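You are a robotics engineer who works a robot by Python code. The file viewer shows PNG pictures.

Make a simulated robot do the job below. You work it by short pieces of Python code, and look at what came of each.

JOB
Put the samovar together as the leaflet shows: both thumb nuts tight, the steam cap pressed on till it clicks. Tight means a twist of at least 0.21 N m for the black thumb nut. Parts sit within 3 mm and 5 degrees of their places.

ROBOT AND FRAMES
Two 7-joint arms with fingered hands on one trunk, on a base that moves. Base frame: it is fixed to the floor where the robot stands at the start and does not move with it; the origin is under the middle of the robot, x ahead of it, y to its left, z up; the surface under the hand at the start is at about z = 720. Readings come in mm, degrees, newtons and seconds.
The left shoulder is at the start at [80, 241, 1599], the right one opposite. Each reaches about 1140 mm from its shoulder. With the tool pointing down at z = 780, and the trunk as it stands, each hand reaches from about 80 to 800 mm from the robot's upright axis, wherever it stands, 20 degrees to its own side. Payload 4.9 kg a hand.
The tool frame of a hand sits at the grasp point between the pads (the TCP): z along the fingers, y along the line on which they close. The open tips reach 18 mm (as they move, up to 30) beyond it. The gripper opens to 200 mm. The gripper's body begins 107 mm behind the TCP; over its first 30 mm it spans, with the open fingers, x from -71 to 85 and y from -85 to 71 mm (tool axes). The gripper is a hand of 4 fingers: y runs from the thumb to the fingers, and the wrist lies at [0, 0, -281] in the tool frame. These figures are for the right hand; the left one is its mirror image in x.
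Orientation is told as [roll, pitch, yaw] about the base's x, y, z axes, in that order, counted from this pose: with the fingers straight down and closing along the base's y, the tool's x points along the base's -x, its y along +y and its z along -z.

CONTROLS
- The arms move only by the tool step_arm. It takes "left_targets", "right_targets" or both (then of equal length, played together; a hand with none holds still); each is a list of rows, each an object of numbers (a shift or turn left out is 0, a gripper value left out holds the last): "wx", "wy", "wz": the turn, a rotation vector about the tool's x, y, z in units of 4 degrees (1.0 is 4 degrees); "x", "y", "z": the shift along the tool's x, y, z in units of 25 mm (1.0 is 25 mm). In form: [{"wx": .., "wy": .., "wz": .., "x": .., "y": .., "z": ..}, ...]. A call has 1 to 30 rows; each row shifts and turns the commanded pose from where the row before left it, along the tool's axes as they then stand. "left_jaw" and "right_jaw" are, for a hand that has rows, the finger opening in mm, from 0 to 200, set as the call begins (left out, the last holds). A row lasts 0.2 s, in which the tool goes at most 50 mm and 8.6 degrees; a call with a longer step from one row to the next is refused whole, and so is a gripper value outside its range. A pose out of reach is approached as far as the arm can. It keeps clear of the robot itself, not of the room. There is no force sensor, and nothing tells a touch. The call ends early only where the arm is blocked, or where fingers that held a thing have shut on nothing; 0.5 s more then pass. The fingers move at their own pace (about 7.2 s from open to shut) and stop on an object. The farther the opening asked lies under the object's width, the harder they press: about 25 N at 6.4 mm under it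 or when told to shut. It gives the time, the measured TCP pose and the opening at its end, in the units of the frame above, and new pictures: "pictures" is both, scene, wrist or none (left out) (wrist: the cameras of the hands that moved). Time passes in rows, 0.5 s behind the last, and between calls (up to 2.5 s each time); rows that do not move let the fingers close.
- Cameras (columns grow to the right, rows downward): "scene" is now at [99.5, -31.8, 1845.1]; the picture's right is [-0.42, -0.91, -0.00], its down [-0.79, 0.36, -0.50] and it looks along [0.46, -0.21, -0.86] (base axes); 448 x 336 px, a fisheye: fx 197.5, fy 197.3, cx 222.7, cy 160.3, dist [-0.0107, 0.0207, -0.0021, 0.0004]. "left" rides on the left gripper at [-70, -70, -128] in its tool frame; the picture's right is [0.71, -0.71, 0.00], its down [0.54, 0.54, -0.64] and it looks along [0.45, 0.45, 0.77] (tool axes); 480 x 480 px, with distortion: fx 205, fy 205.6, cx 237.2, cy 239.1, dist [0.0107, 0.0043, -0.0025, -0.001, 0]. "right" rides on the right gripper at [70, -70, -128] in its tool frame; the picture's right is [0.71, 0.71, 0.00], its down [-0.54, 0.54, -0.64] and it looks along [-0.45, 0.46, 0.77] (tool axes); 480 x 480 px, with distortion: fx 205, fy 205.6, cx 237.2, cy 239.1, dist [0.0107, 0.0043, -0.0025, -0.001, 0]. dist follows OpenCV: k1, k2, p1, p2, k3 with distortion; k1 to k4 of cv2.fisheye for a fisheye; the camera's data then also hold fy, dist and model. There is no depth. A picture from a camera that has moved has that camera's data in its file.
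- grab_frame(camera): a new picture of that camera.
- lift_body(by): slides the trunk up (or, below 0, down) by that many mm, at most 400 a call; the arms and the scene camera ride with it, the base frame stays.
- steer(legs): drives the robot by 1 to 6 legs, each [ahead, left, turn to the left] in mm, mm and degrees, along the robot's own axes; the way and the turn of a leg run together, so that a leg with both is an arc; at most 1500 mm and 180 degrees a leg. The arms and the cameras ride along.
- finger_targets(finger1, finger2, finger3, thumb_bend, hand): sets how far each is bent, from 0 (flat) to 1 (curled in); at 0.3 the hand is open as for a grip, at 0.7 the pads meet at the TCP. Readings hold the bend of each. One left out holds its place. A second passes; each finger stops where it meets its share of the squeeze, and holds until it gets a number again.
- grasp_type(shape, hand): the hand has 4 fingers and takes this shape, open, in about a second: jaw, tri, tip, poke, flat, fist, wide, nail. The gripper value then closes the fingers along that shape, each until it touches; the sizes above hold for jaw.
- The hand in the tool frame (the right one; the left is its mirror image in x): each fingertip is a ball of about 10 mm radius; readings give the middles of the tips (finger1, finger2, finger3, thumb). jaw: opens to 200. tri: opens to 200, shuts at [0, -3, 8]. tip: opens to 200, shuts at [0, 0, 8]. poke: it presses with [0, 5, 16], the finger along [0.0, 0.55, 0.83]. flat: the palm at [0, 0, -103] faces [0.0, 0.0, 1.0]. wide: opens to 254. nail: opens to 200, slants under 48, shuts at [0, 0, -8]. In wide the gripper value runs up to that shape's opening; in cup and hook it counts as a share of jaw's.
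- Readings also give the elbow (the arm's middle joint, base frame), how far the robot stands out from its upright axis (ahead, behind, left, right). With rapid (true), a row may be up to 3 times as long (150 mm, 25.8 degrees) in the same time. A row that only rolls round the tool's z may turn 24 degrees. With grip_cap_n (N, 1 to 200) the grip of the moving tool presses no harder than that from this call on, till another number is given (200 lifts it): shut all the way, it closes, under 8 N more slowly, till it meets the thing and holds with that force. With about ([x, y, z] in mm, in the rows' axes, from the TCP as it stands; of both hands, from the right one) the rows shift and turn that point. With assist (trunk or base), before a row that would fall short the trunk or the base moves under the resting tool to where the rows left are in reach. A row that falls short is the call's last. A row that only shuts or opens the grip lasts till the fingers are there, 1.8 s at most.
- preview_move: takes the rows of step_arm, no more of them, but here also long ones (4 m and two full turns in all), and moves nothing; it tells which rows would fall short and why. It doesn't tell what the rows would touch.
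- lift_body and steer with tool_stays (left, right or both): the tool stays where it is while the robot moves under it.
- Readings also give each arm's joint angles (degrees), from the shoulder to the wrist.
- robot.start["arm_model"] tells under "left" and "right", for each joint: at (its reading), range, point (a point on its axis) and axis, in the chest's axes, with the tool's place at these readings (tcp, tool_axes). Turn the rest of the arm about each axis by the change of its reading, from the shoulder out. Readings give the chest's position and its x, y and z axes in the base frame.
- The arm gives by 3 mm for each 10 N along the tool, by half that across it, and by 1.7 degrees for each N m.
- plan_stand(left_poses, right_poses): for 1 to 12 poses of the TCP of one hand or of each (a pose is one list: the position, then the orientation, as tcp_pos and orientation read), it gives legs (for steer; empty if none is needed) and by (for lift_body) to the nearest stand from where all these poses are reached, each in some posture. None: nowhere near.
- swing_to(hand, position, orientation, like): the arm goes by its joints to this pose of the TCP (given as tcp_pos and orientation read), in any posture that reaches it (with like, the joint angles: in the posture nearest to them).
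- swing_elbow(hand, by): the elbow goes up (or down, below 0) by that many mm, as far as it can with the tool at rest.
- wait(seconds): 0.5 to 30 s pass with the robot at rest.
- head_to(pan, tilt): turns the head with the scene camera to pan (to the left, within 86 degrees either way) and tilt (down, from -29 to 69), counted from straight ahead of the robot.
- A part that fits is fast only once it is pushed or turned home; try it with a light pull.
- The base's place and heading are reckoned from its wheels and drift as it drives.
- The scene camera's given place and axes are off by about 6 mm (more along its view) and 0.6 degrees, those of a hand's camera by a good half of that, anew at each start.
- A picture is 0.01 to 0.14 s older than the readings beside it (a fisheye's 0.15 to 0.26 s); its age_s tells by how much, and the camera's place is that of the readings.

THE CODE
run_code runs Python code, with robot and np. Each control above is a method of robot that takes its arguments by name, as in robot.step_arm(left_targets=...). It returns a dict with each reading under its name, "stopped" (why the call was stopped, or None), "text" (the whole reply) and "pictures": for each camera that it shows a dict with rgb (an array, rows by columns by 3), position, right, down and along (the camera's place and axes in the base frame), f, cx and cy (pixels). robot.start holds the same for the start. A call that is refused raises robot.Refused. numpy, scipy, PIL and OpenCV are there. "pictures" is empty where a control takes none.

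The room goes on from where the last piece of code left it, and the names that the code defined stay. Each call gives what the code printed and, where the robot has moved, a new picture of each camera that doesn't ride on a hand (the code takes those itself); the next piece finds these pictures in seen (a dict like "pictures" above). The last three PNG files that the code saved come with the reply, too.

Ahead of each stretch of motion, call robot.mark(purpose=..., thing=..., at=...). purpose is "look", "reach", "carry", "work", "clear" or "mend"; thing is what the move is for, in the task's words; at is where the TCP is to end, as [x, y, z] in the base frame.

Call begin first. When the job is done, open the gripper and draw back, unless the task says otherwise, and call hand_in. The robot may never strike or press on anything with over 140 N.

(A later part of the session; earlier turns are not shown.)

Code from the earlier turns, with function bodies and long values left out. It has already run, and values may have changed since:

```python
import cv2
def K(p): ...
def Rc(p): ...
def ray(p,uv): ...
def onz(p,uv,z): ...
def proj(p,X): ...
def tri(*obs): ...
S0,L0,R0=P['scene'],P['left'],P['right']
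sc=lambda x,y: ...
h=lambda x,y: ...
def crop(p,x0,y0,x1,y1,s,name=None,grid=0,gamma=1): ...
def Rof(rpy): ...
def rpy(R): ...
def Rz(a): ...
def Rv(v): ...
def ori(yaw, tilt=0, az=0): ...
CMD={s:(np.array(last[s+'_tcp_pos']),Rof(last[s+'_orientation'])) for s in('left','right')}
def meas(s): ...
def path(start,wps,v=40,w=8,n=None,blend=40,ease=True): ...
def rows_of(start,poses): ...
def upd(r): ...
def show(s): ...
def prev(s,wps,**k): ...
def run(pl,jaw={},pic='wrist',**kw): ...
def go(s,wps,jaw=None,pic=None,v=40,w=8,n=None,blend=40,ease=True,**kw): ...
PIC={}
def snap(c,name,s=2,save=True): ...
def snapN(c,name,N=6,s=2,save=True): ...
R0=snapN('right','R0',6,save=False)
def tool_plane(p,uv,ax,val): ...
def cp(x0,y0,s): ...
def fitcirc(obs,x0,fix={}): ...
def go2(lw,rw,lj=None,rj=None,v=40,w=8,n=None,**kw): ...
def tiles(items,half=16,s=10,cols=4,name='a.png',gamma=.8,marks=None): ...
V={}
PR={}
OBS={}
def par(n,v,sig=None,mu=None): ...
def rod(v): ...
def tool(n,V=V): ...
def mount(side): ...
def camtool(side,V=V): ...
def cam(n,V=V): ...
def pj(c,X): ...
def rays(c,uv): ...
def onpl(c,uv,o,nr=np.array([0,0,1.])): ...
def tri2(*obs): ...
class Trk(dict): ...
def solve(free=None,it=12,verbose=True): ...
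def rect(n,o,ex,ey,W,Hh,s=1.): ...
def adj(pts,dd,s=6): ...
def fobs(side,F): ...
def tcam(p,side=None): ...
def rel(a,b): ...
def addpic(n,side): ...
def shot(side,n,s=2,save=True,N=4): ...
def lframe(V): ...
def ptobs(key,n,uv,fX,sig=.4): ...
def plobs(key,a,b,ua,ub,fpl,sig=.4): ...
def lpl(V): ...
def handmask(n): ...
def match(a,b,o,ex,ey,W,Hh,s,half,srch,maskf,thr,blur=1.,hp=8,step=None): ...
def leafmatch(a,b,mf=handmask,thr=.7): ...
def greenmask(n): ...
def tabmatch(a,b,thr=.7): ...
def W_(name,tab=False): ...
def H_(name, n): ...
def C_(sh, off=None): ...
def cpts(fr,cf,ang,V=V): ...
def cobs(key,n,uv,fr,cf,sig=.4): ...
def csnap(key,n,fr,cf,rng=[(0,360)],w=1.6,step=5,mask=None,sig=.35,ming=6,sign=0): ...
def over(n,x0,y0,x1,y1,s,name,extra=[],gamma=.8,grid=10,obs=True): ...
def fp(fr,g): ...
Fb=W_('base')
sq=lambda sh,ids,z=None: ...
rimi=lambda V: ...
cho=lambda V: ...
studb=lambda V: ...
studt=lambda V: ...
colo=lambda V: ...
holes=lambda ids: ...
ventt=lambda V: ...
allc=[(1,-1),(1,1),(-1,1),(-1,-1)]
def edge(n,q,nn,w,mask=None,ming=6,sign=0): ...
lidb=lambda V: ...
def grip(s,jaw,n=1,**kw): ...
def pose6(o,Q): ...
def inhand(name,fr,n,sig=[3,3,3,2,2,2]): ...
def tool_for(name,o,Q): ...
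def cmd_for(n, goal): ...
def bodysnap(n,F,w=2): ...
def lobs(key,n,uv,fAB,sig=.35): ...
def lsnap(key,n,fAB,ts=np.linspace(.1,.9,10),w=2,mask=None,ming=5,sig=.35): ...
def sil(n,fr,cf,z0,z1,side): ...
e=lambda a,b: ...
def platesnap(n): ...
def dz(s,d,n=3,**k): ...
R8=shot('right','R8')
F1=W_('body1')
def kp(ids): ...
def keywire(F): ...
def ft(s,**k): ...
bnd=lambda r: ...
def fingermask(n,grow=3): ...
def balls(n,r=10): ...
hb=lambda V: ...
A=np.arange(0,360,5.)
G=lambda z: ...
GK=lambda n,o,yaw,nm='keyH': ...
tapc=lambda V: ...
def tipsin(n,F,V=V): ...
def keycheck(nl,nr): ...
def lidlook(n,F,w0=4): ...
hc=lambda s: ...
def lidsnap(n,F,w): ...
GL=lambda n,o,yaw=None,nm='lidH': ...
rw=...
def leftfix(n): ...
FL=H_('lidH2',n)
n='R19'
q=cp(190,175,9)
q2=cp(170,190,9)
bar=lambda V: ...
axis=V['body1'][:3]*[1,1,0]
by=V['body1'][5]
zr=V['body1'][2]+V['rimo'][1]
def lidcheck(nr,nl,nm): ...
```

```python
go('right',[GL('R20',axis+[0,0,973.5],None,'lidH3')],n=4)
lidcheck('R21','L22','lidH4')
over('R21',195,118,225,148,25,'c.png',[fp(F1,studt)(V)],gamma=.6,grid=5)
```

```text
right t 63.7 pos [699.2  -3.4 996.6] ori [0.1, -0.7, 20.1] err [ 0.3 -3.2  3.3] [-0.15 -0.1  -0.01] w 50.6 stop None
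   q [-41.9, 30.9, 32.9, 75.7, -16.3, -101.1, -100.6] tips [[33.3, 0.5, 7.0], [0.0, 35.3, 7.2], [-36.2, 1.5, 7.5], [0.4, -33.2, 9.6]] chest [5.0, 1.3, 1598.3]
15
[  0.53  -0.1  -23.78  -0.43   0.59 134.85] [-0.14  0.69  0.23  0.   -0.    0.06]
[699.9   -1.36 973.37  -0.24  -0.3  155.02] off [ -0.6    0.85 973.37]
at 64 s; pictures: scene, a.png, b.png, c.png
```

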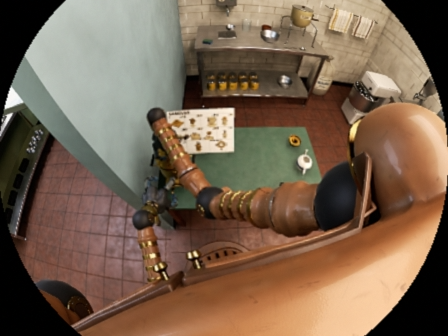

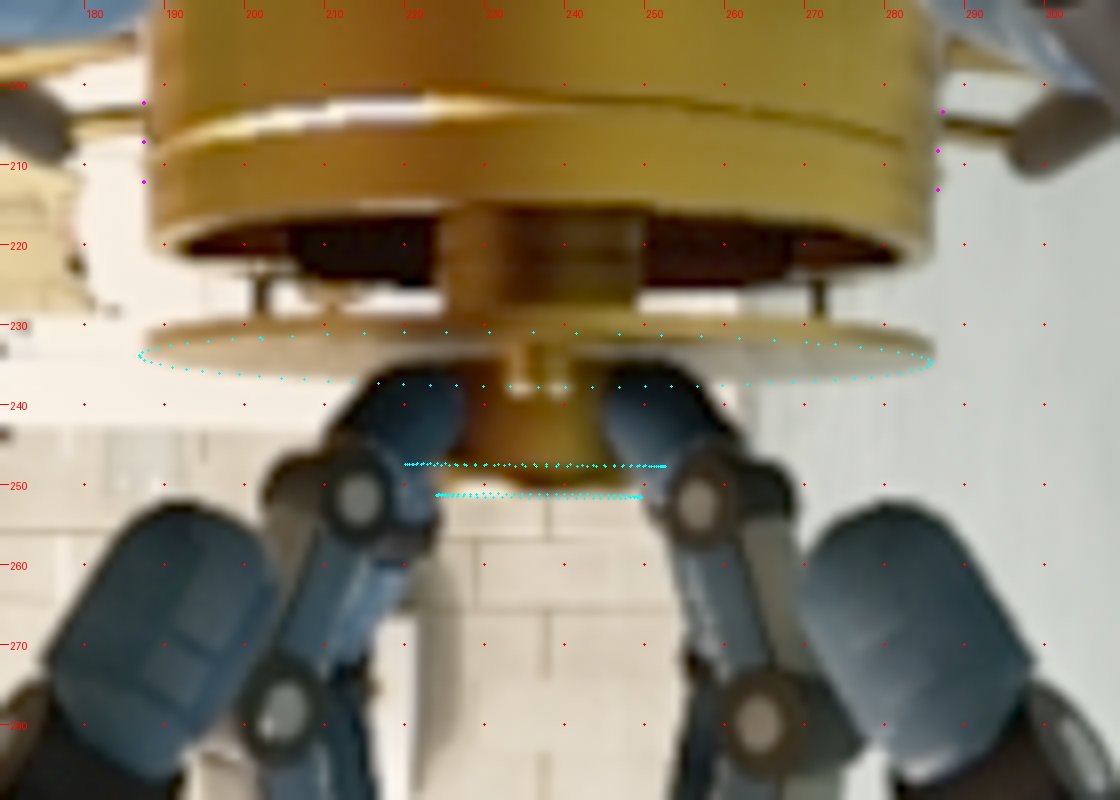

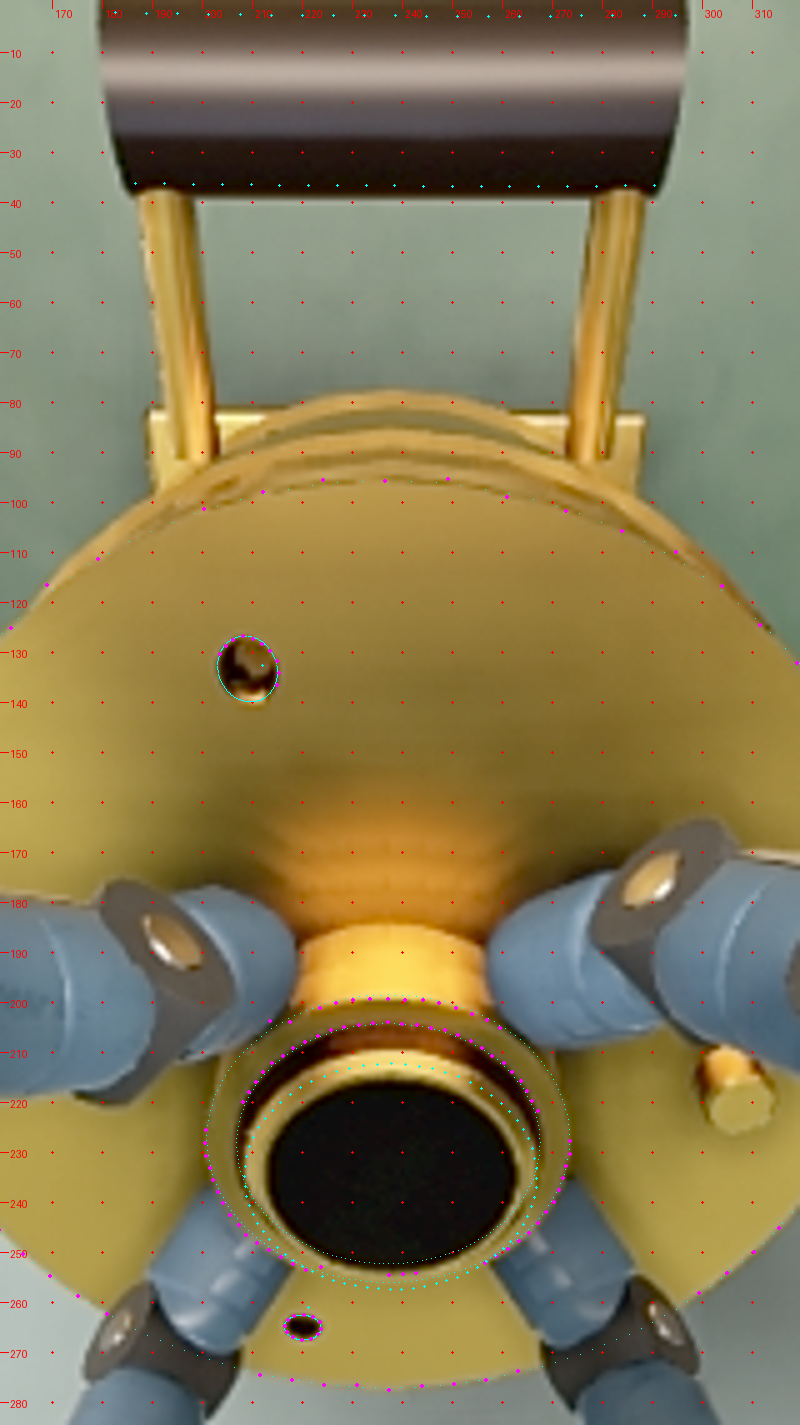

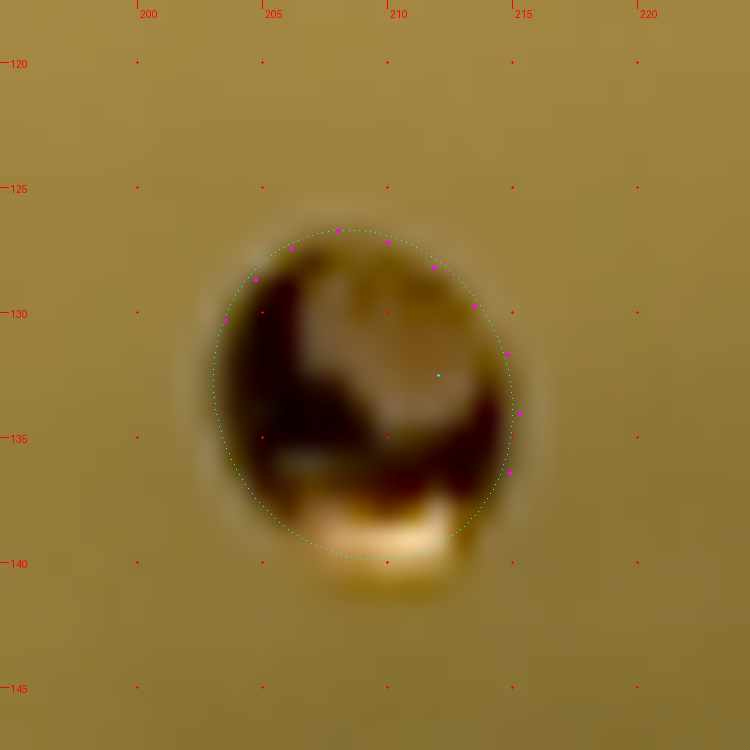

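```python
go('right',[GL('R21',axis+[0,0,972],None,'lidH4'),GL('R21',axis+[0,0,zr-1.5],None,'lidH4')],n=5,v=3,w=.15,blend=0,ease=False)
lidcheck('R22','L23','lidH5')
crop(R8,380,95,425,135,20,'c.png',5,.45)
```

```text
right t 65.2 pos [697.9  -1.8 978.9] ori [0.4, -0.5, 20.0] err [-0.9 -2.6  4.7] [-0.18 -0.11  0.09] w 50.5 stop None
   q [-41.5, 30.7, 32.8, 73.4, -15.6, -98.8, -100.1] tips [[33.3, 0.5, 7.0], [0.0, 35.3, 7.2], [-36.2, 1.5, 7.5], [0.4, -33.2, 9.6]] chest [3.8, 1.3, 1598.7]
12
[  0.07  -0.6  -23.38  -0.69   1.08 134.68] [ 0.35  1.25  0.49  0.04 -0.05  0.1 ]
[699.27  -0.77 955.92  -0.34   0.32 154.79] off [  0.22   0.59 955.92]
at 65 s; pictures: scene, a.png, b.png, c.png
```

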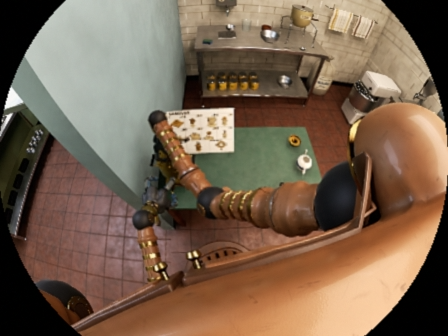

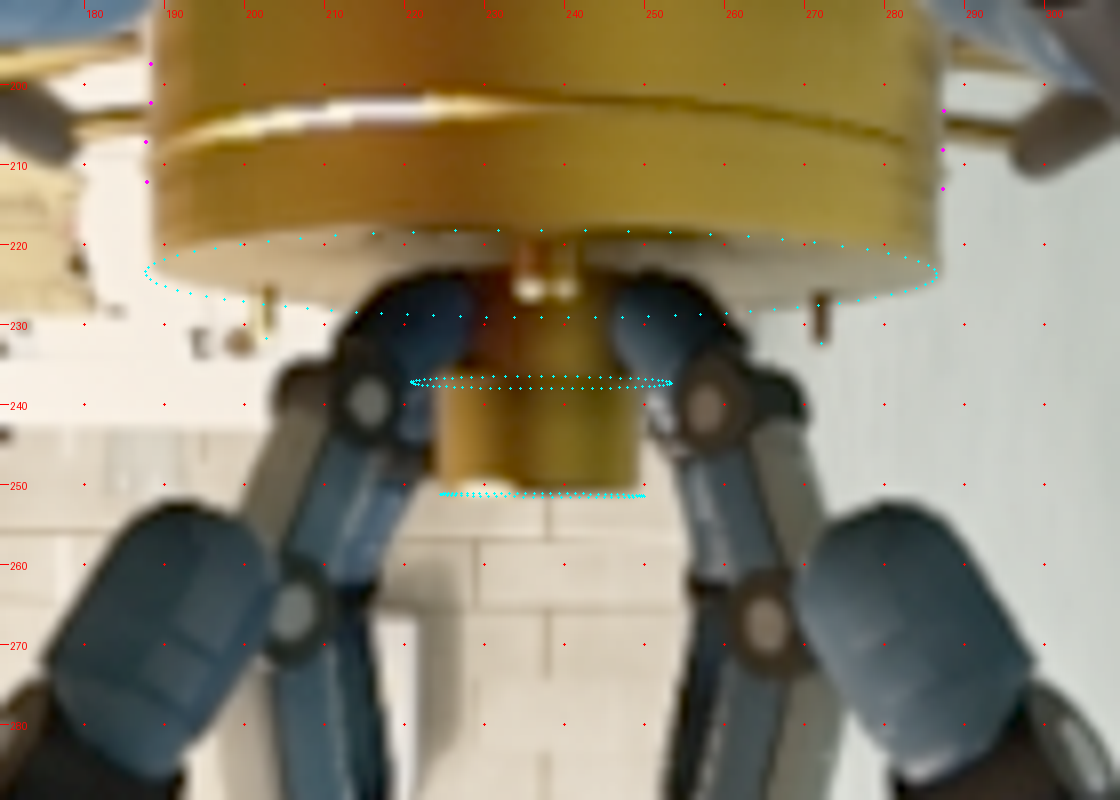

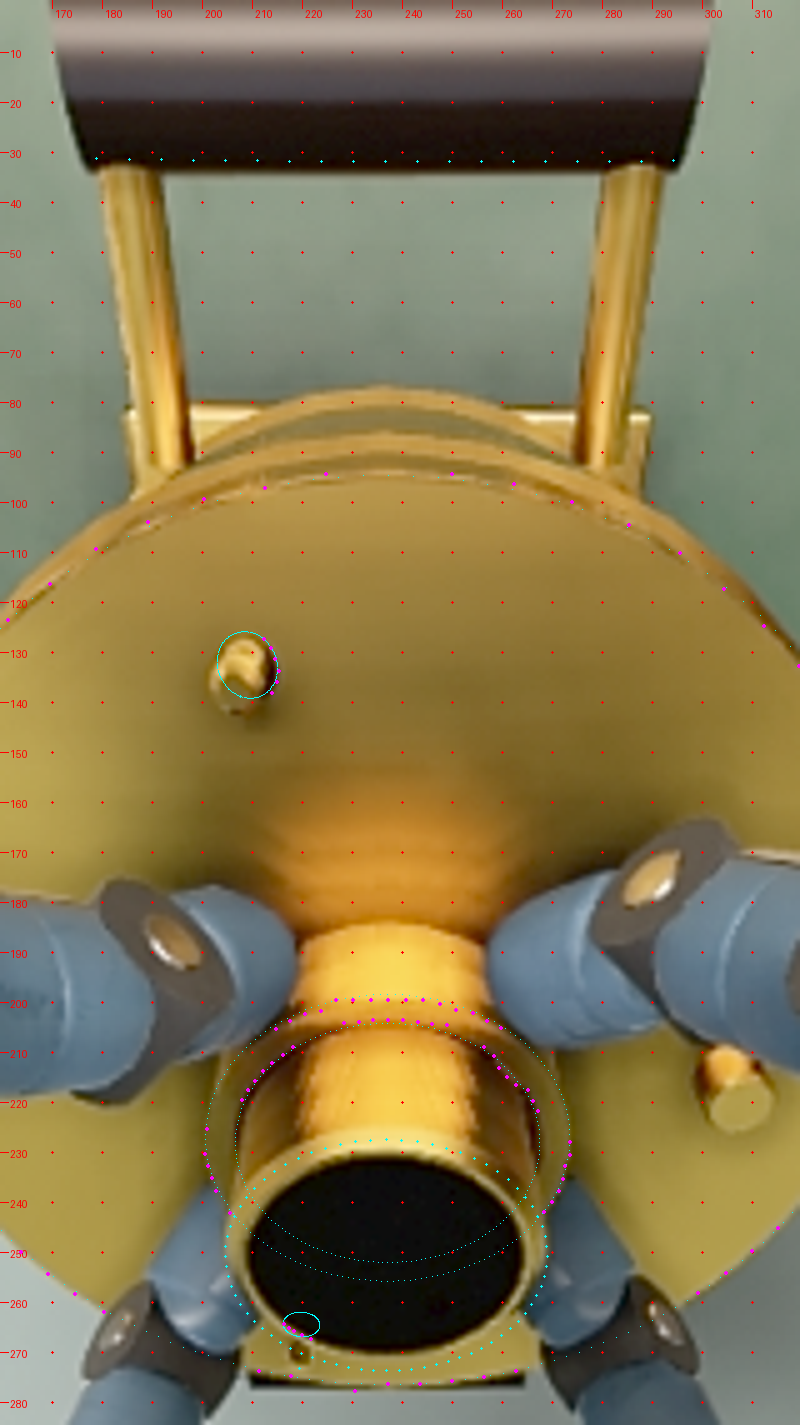

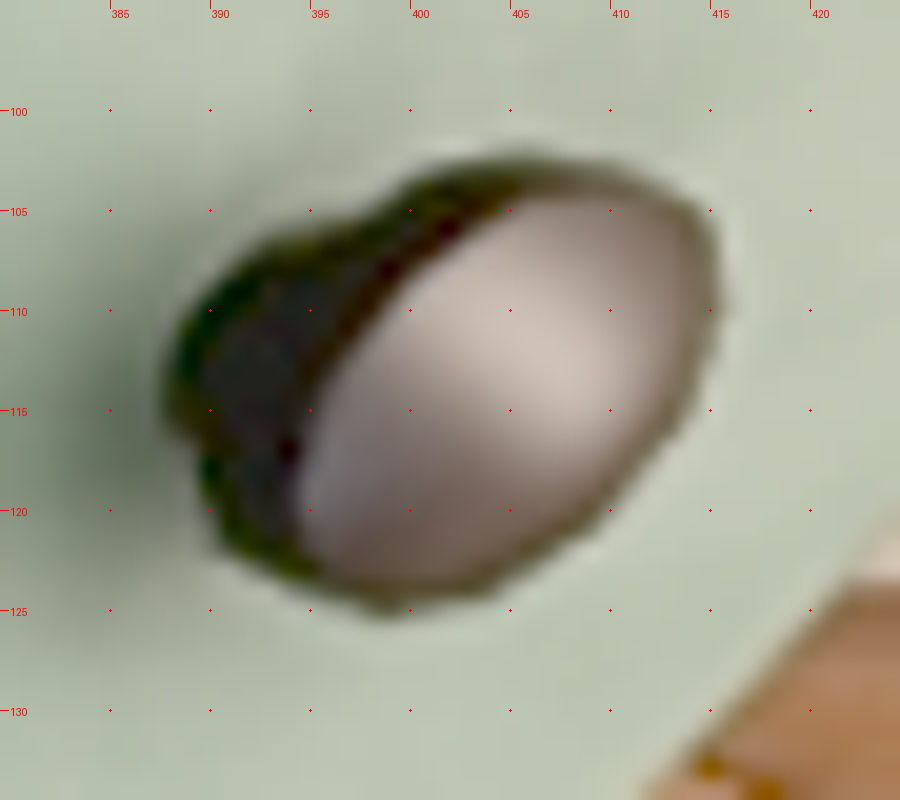

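```python
n1=np.array([406,-321,738.])
tiles([(PIC[n],pj(cam(n),n1)[0].round()) for n in('L7','L9','R0','R8')]+[(R0,np.array([248,70])),(L0,np.array([452,71]))],18,12,3,'a.png',.5)
print([pj(cam(n),n1)[0].round() for n in('L7','L9','R0','R8')])
```

```text
[array([191., 224.]), array([173., 256.]), array([321., 201.]), array([401., 114.])]
at 65 s; pictures: a.png
```

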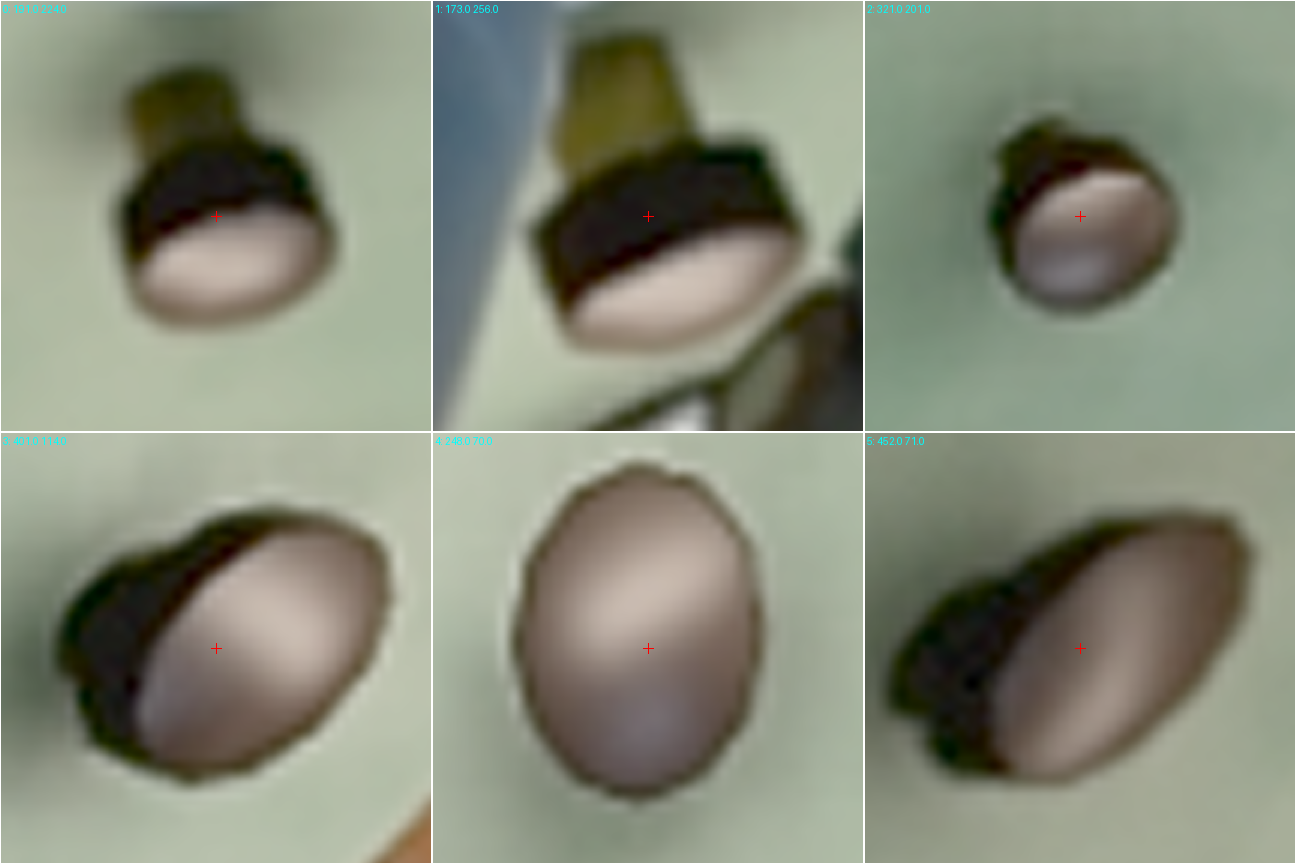

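```python
def tl(i,c,cols=3,W=432,s=12): return lambda x,y:(c[0]+(x-(i%cols)*W-W/2)/s,c[1]+(y-(i//cols)*W-W/2)/s)
par('nut1',[406,-321,0],[50,50,.01]);par('nut2',[370,-571,0],[50,50,.01]);par('nt',[14,28]);par('nb',[14,17]);par('ns',[7,0],[5,.01]);N1=W_('nut1');N2=W_('nut2')
t0,t1,t2,t3,t4=tl(0,(191,224)),tl(1,(173,256)),tl(2,(321,201)),tl(3,(401,114)),tl(4,(248,70))
cobs('nt','L7',[t0(*u) for u in [(135,280),(180,228),(260,205),(335,245)]],N1,'nt')
cobs('nt','L9',[t1(*u) for u in [(565,325),(630,272),(740,228),(803,240)]],N1,'nt')
cobs('nt','R0',[t2(*u) for u in [(1012,250),(1060,185),(1120,168),(1180,220),(1075,312)]],N1,'nt')
cobs('nt','R8',[t3(*u) for u in [(135,700),(200,590),(320,522),(392,590),(340,705),(200,780)]],N1,'nt')
cobs('nb','L7',[t0(*u) for u in [(113,205),(200,138),(295,148)]],N1,'nb');cobs('nb','L9',[t1(*u) for u in [(528,232),(630,155),(755,135)]],N1,'nb')
cobs('nb','R8',[t3(*u) for u in [(80,720),(210,525),(275,505)]],N1,'nb')
cobs('ns','L7',[t0(*u) for u in [(125,100),(190,65),(230,80)]],N1,'ns');cobs('ns','L9',[t1(*u) for u in [(590,35),(660,30)]],N1,'ns');cobs('ns','R8',[t3(*u) for u in [(57,650),(90,585),(150,550)]],N1,'ns')
cobs('nt2','R0',[t4(*u) for u in [(640,464),(515,630),(640,802),(765,630),(560,750),(725,505)]],N2,'nt')
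solve(['nut1','nut2','nt','nb','ns'])
studs=fp(F1,studt)(V);print(studs)
yp=10
rw=[(CMD['right'][0]+[0,0,62],None),((600,-160,1010),ori(15)),((420,-305,860),ori(yp)),((*V['nut1'][:2],800),ori(yp))]
prev('right',rw,v=35,blend=20)
```

```text
nut1 [ 406.56 -321.14    0.  ] +- [0.17 0.18 0.01]
nut2 [ 372.85 -567.28    0.  ] +- [0.24 0.33 0.01]
nt [13.32 27.93] +- [0.13 0.23]
nb [13.45 16.88] +- [0.35 0.49]
ns [7.23 0.  ] +- [0.25 0.01]
{'nt@L7': 0.35, 'nt@L9': 0.24, 'nt@R0': 0.13, 'nt@R8': 0.27, 'nb@L7': 0.23, 'nb@L9': 0.42, 'nb@R8': 0.25, 'ns@L7': 0.24, 'ns@L9': 0.66, 'ns@R8': 0.19, 'nt2@R0': 0.32}
[[689.03 -64.63 971.46]
 [742.49  49.1  971.4 ]]
18 every row is in reach
right fingertips at the last pose, as now bent (base frame): [[374.0, -327.0, 795.0], [400.0, -287.0, 795.0], [441.0, -314.0, 794.0], [412.0, -354.0, 794.0]]
at 65 s; pictures: scene
```

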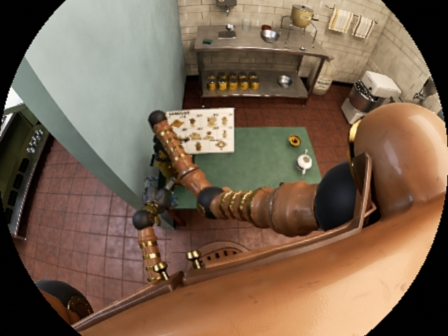

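```python
robot.mark(purpose='clear',thing='lid',at=[699,0,1038])
grip('right',74,1)
go('right',rw[:1],n=3)
R23=shot('right','R23')
robot.mark(purpose='reach',thing='first thumb nut',at=[407,-321,750])
go('right',rw[1:],jaw=46,v=35,blend=30)
R24=shot('right','R24',save=False)
ft('right',thumb_bend=1.0)
R25=shot('right','R25')
```

```text
right t 66.7 pos [698.8   0.  977.5] ori [0.4, -0.4, 20.0] err [ 0.  -0.8  3.3] [-0.22 -0.01  0.09] w 74.1 stop None
   q [-41.6, 30.7, 32.7, 73.2, -15.7, -98.8, -100.0] tips [[39.5, -1.0, 5.5], [-0.4, 39.2, 5.0], [-39.7, 0.3, 5.2], [0.1, -42.1, 5.9]] chest [4.0, 1.8, 1598.6]
right t 67.8 pos [ 698.4   -0.8 1042.6] ori [0.4, -0.5, 20.0] err [-0.4 -1.6  6.4] [-0.18 -0.11  0.09] w 74.4 stop None
   q [-42.3, 32.3, 32.8, 79.8, -16.9, -106.4, -101.4] tips [[47.1, 0.0, 7.8], [-0.8, 47.1, 9.1], [-47.3, 0.7, 7.7], [0.4, -47.1, 8.3]] chest [2.9, 1.3, 1599.9]
right t 72.2 pos [ 405.7 -323.4  804.1] ori [0.2, -0.1, 10.1] err [-0.9 -2.3  4.1] [ 0.21 -0.06  0.1 ] w 46.7 stop None
   q [-40.1, -20.8, 36.7, 100.6, 12.5, -83.6, -96.3] tips [[31.9, 0.1, 8.0], [0.0, 31.5, 7.5], [-33.2, -0.2, 8.8], [0.2, -32.0, 8.6]] chest [2.9, -0.4, 1598.8]
right t 73.5 pos [ 405.7 -323.4  804.1] ori [0.2, -0.1, 10.1] err [-0.9 -2.3  4.1] [ 0.21 -0.06  0.1 ] w 45.2 stop None
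   q [-40.1, -20.8, 36.7, 100.6, 12.5, -83.7, -96.3] tips [[31.9, 0.1, 8.0], [0.0, 31.5, 7.5], [-33.2, -0.2, 8.8], [0.2, 27.4, -35.0]] chest [2.9, -0.4, 1598.8]
   bend [0.61, 0.61, 0.61, 0.94]
at 73 s; pictures: scene, R23.png, R25.png
```

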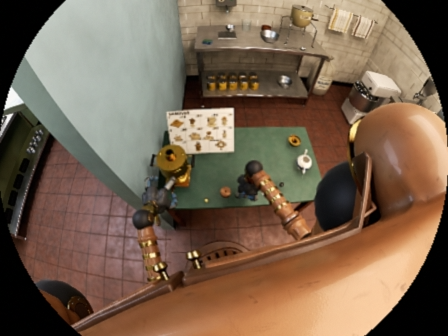

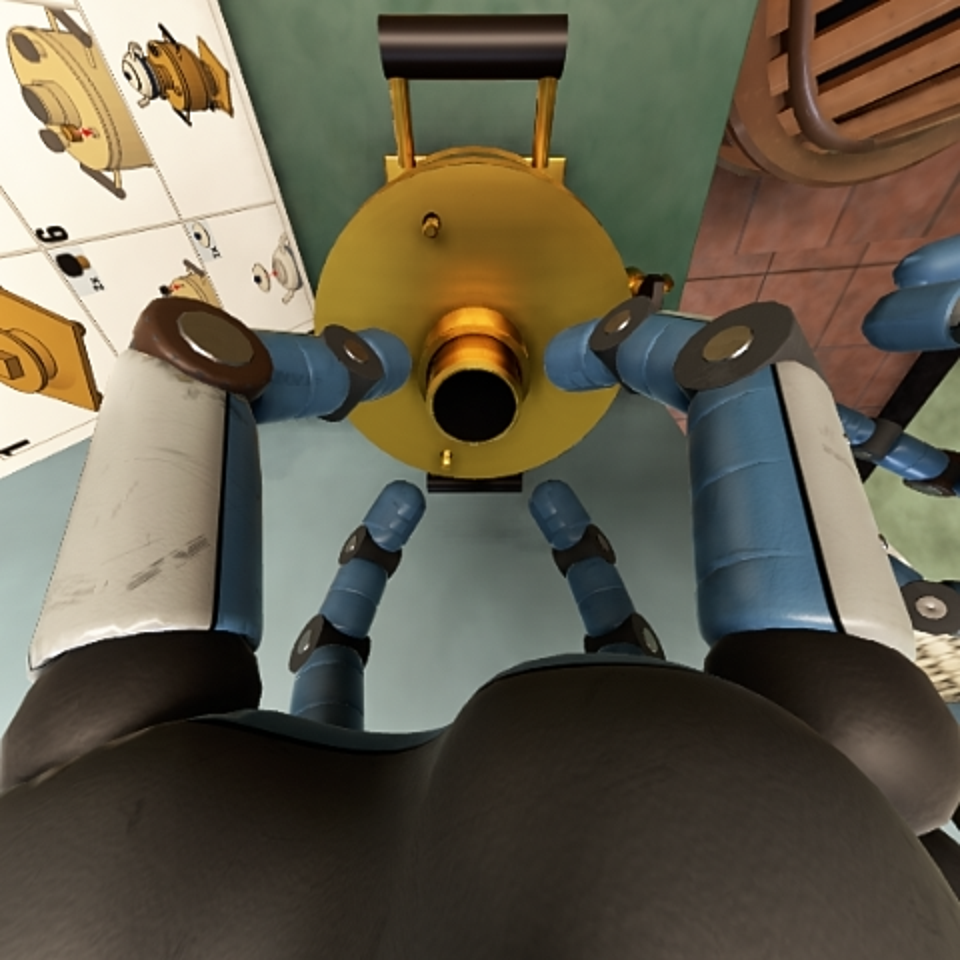

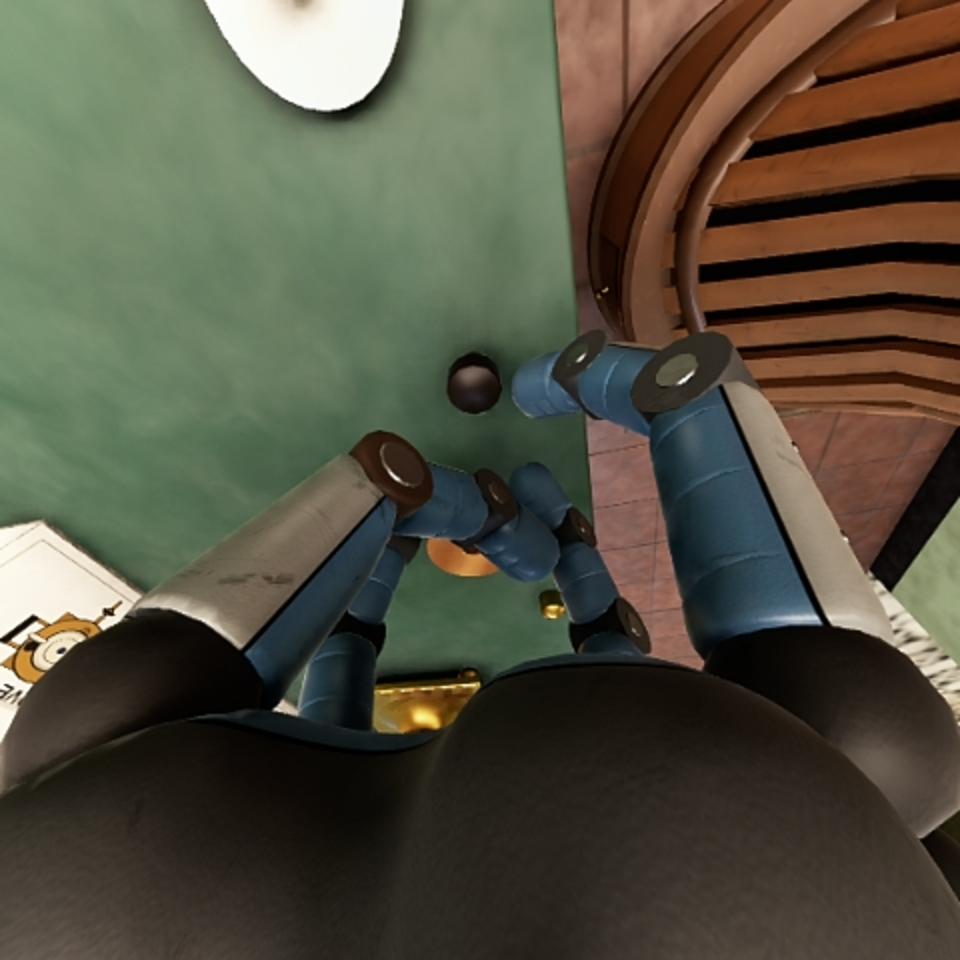

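```python
c=camtool('right');print(onpl(c,[h(497,495),h(402,463)],np.array([10,0,0]),np.array([1.,0,0])))
def nutsnap(n,F,w,low=True,m=None):
    m=fingermask(n,1) if m is None else m
    csnap('nt',n,F,'nt',[(95,265)],step=10,w=w,mask=m,sign=1,ming=4);csnap('nt_',n,F,'nt',[(-60,60)],step=10,w=min(w,2),mask=m,sign=-1,ming=2)
    if low: csnap('nb',n,F,'nb',[(-85,-40),(40,85)],step=8,w=w,mask=m,sign=1,ming=4)
def fingermask(n,grow=3):
    p=PIC[n];c=camtool(p['side']);m=np.ones((480,480),np.uint8)
    if p['side']=='right': m[326:,236:]=0
    m[350:]=0
    for k,t in enumerate(p['tips']):
        t=np.array(t);r=np.hypot(*t[:2]);u=np.array([*t[:2]/r,0]);Z=np.array([0,0,1.])
        j2=(r+np.interp(r,[50,110],[20 if k<3 else 12.5,0]))*u+Z*(t[2]-np.interp(r,[50,110],[16 if k<3 else 21,23]));j1=np.interp(r,[10,50,90,110],[55,83,96,96])*u+Z*np.interp(r,[10,50,110],[-43,-49,-57]);j0=57*u-140*Z
        if k==3 and t[2]<-15: j2=np.array([0,10,-24.]);j1=np.array([0,-31,-39.]);j0=np.array([0,-57,-140.])
        for a,b,ra,rb in((t,j2,10,11),(j2,j1,11,12),(j1,j1+(j0-j1)*.6,13,14)):
            for s in np.linspace(0,1,12):
                X=a+s*(b-a);q=(X-c[0])@c[1];uv=pj(c,X)[0]
                cv2.circle(m,(int(uv[0]),int(uv[1])),int(205*(ra+s*(rb-ra))*np.linalg.norm(q)/q[2]**2+grow),0,-1)
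    return m
print(tabmatch('R25','R0'),tabmatch('R25','R8'))
for w in(4,1.5): nutsnap('R25',N1,w);solve(['d_R25'],verbose=w<2)
print(V['d_R25'],tipsin('R25',N1))
g=cmd_for('R25',(np.array([*V['nut1'][:2],V['zt'][0]+23+8]),ori(yp)))
go('right',[(g[0]+[0,0,25],g[1]),g],n=4,blend=0,grip_cap_n=15)
R26=shot('right','R26',save=False)
for w in(4,1.5): nutsnap('R26',N1,w);solve(['d_R26'],verbose=w<2)
print(V['d_R26'],tipsin('R26',N1))
over('R26',180,160,300,290,8,'a.png',[balls('R26'),cpts(N1,C_('ns'),A[::3])],gamma=.6)
```

```text
[[ 10.    -0.72 -30.32]
 [ 10.   -36.67 -46.13]]
27 7
{'tabR25R0': 0.42, 'tabR25R8': 0.28, 'nt@R25': 0.22, 'nt_@R25': 0.66, 'nb@R25': 0.6}
[-1.1   1.01 -0.52  0.08 -0.05  0.08] [[-33.33  -6.65  76.81]
 [ -7.49  29.89  77.57]
 [ 30.8    4.57  76.23]
 [ -7.07  25.6  120.05]]
right t 74.8 pos [ 406.7 -320.4  749. ] ori [-0.1, 0.3, 9.5] err [-1.7 -0.1  2.9] [ 0.15  0.13 -0.32] w 59.4 stop None
   q [-40.5, -18.1, 36.8, 91.1, 10.8, -76.9, -97.0] tips [[31.9, 0.1, 8.0], [0.0, 31.5, 7.5], [-33.2, -0.2, 8.8], [0.3, 33.6, -48.8]] chest [3.0, -0.2, 1598.8]
{'nt@R26': 0.4, 'nt_@R26': 0.43, 'nb@R26': 0.64}
[-0.66 -0.08 -0.74  0.03 -0.   -0.  ] [[-32.36  -4.63  21.61]
 [ -6.1   31.62  21.97]
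 [ 31.89   5.85  20.58]
 [ -6.55  33.72  78.27]]
at 75 s; pictures: scene, a.png
```

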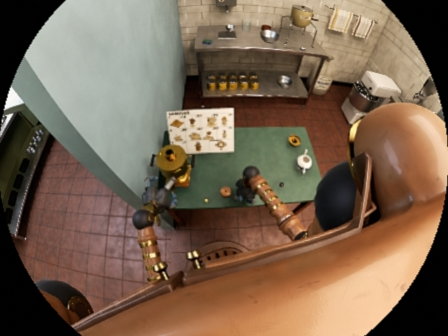

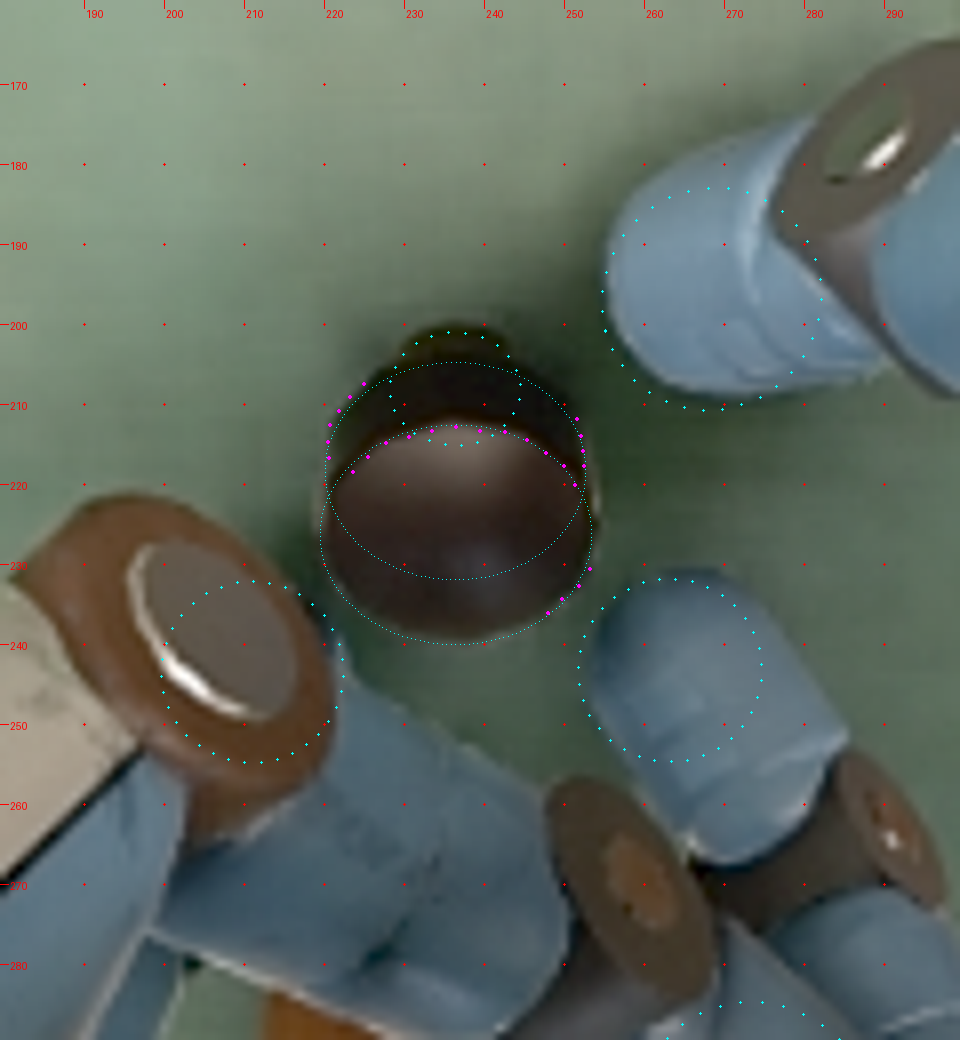

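```python
dz('right',[0,-.4,2.0],1)
ft('right',finger1=bnd(17),finger3=bnd(17))
R27=shot('right','R27',save=False);n='R27'
inhand('nutH',N1,n,[3,3,3,8,8,.01])
for w in(4,1.5): nutsnap(n,H_('nutH',n),w);solve(['nutH'],verbose=w<2)
print(PR['nutH'][0],tipsin(n,H_('nutH',n)))
over(n,180,160,300,290,8,'a.png',[balls(n),cpts(H_('nutH',n),C_('ns'),A[::3])],gamma=.5)
```

```text
right t 75.3 pos [ 407.7 -321.   750.5] ori [-0.1, 0.2, 9.5] err [-0.7 -0.3  2.4] [ 0.17  0.03 -0.32] w 58.5 stop None
   q [-40.5, -18.2, 36.8, 91.6, 10.9, -77.2, -96.9] tips [[31.9, 0.1, 8.0], [0.0, 31.5, 7.5], [-33.2, -0.2, 8.8], [0.0, 34.4, -47.9]] chest [3.0, -0.3, 1598.8]
right t 76.6 pos [ 408.  -320.9  750.8] ori [-0.1, 0.2, 9.5] err [-0.4 -0.2  2.7] [ 0.17  0.03 -0.32] w 57.4 stop None
   q [-40.5, -18.2, 36.8, 91.6, 10.9, -77.2, -96.9] tips [[22.1, -0.9, 9.1], [0.0, 31.5, 7.5], [-22.3, -0.6, 9.2], [0.2, 34.1, -50.0]] chest [3.0, -0.3, 1598.9]
   bend [0.65, 0.61, 0.65, 1.0]
nutH [ -1.6   -3.09 -30.52  -3.93   1.25  -9.53] +- [0.92 0.6  0.82 0.75 1.28 0.01]
{'nt@R27': 0.28, 'nt_@R27': 0.18, 'nb@R27': 0.44}
[ -1.13   0.44 -32.34   0.11  -0.13  -9.53] [[-20.79  -2.75  21.06]
 [ -4.4   32.65  25.36]
 [ 22.94   4.87  21.95]
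 [ -5.6   31.08  82.89]]
at 77 s; pictures: scene, a.png
```

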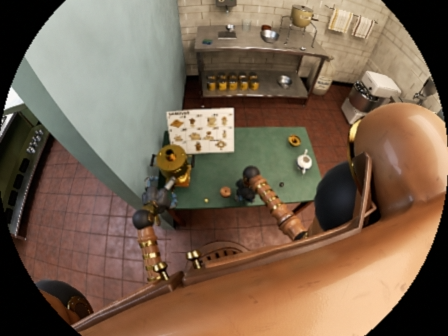

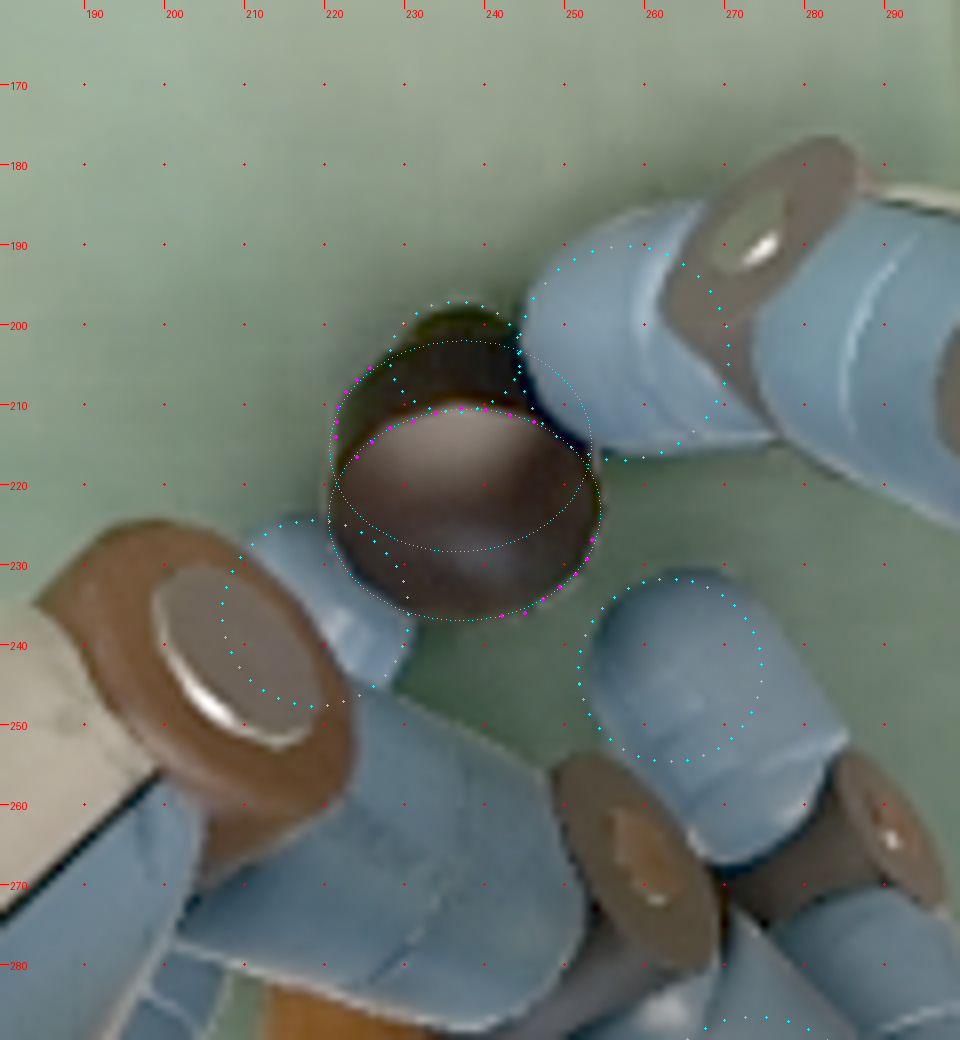

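```python
robot.mark(purpose='carry',thing='first thumb nut onto its stud',at=[742,49,1002])
PR['nutH'][1][3:5]=.3;solve(['nutH'])
GN=lambda n,o,yaw,nm:cmd_for(n,tool_for(nm,o,Rz(yaw+V[nm][5])))
st=studs[1]
g=GN('R26',st+[0,0,8],9.5,'nutH')
rw=[(CMD['right'][0]+[0,0,70],None),((600,-150,1030),None),((690,-20,1062),None),(g[0]+[0,0,45],g[1]),g]
a=prev('right',rw,v=35,blend=25)
def nutview(nr,nl,nm,st):
    F=H_(nm,nr);ex_=[cpts(F,C_(k),A[::2]) for k in('ns','nb','nt')]+[st]
    over(nr,190,150,290,260,9,'a.png',ex_[:1]+[st],gamma=.5)
    u=pj(cam(nl),st)[0].round().astype(int)
    over(nl,u[0]-25,u[1]-18,u[0]+25,u[1]+32,18,'b.png',ex_,gamma=.6,grid=5)
if 'every row' in a['text']:
    go('right',rw,v=35,blend=25)
    shot('right','R28');shot('left','L24',save=False);leftfix('L24');nutview('R28','L24','nutH',st)
```

```text
nutH [  0.3   -0.63 -32.25  -0.29  -0.05  -9.53] +- [0.41 0.4  0.75 0.28 0.29 0.01]
{'nt@R27': 0.28, 'nt_@R27': 0.47, 'nb@R27': 0.7}
21 every row is in reach
right fingertips at the last pose, as now bent (base frame): [[721.0, 48.0, 1001.0], [737.0, 83.0, 1003.0], [764.0, 55.0, 1002.0], [737.0, 85.0, 1061.0]]
right t 81.8 pos [ 743.7   50.5 1011.7] ori [0.1, 0.0, 9.6] err [ 1.  -2.1  3.7] [ 0.04 -0.04 -0.19] w 56.6 stop None
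   q [-39.5, 40.4, 30.6, 61.4, -19.3, -96.9, -86.8] tips [[21.6, 0.0, 10.9], [0.0, 31.5, 7.5], [-21.0, 0.3, 11.0], [-0.2, 33.8, -48.6]] chest [4.3, 1.5, 1599.8]
at 82 s; pictures: scene, R28.png, a.png, b.png
```

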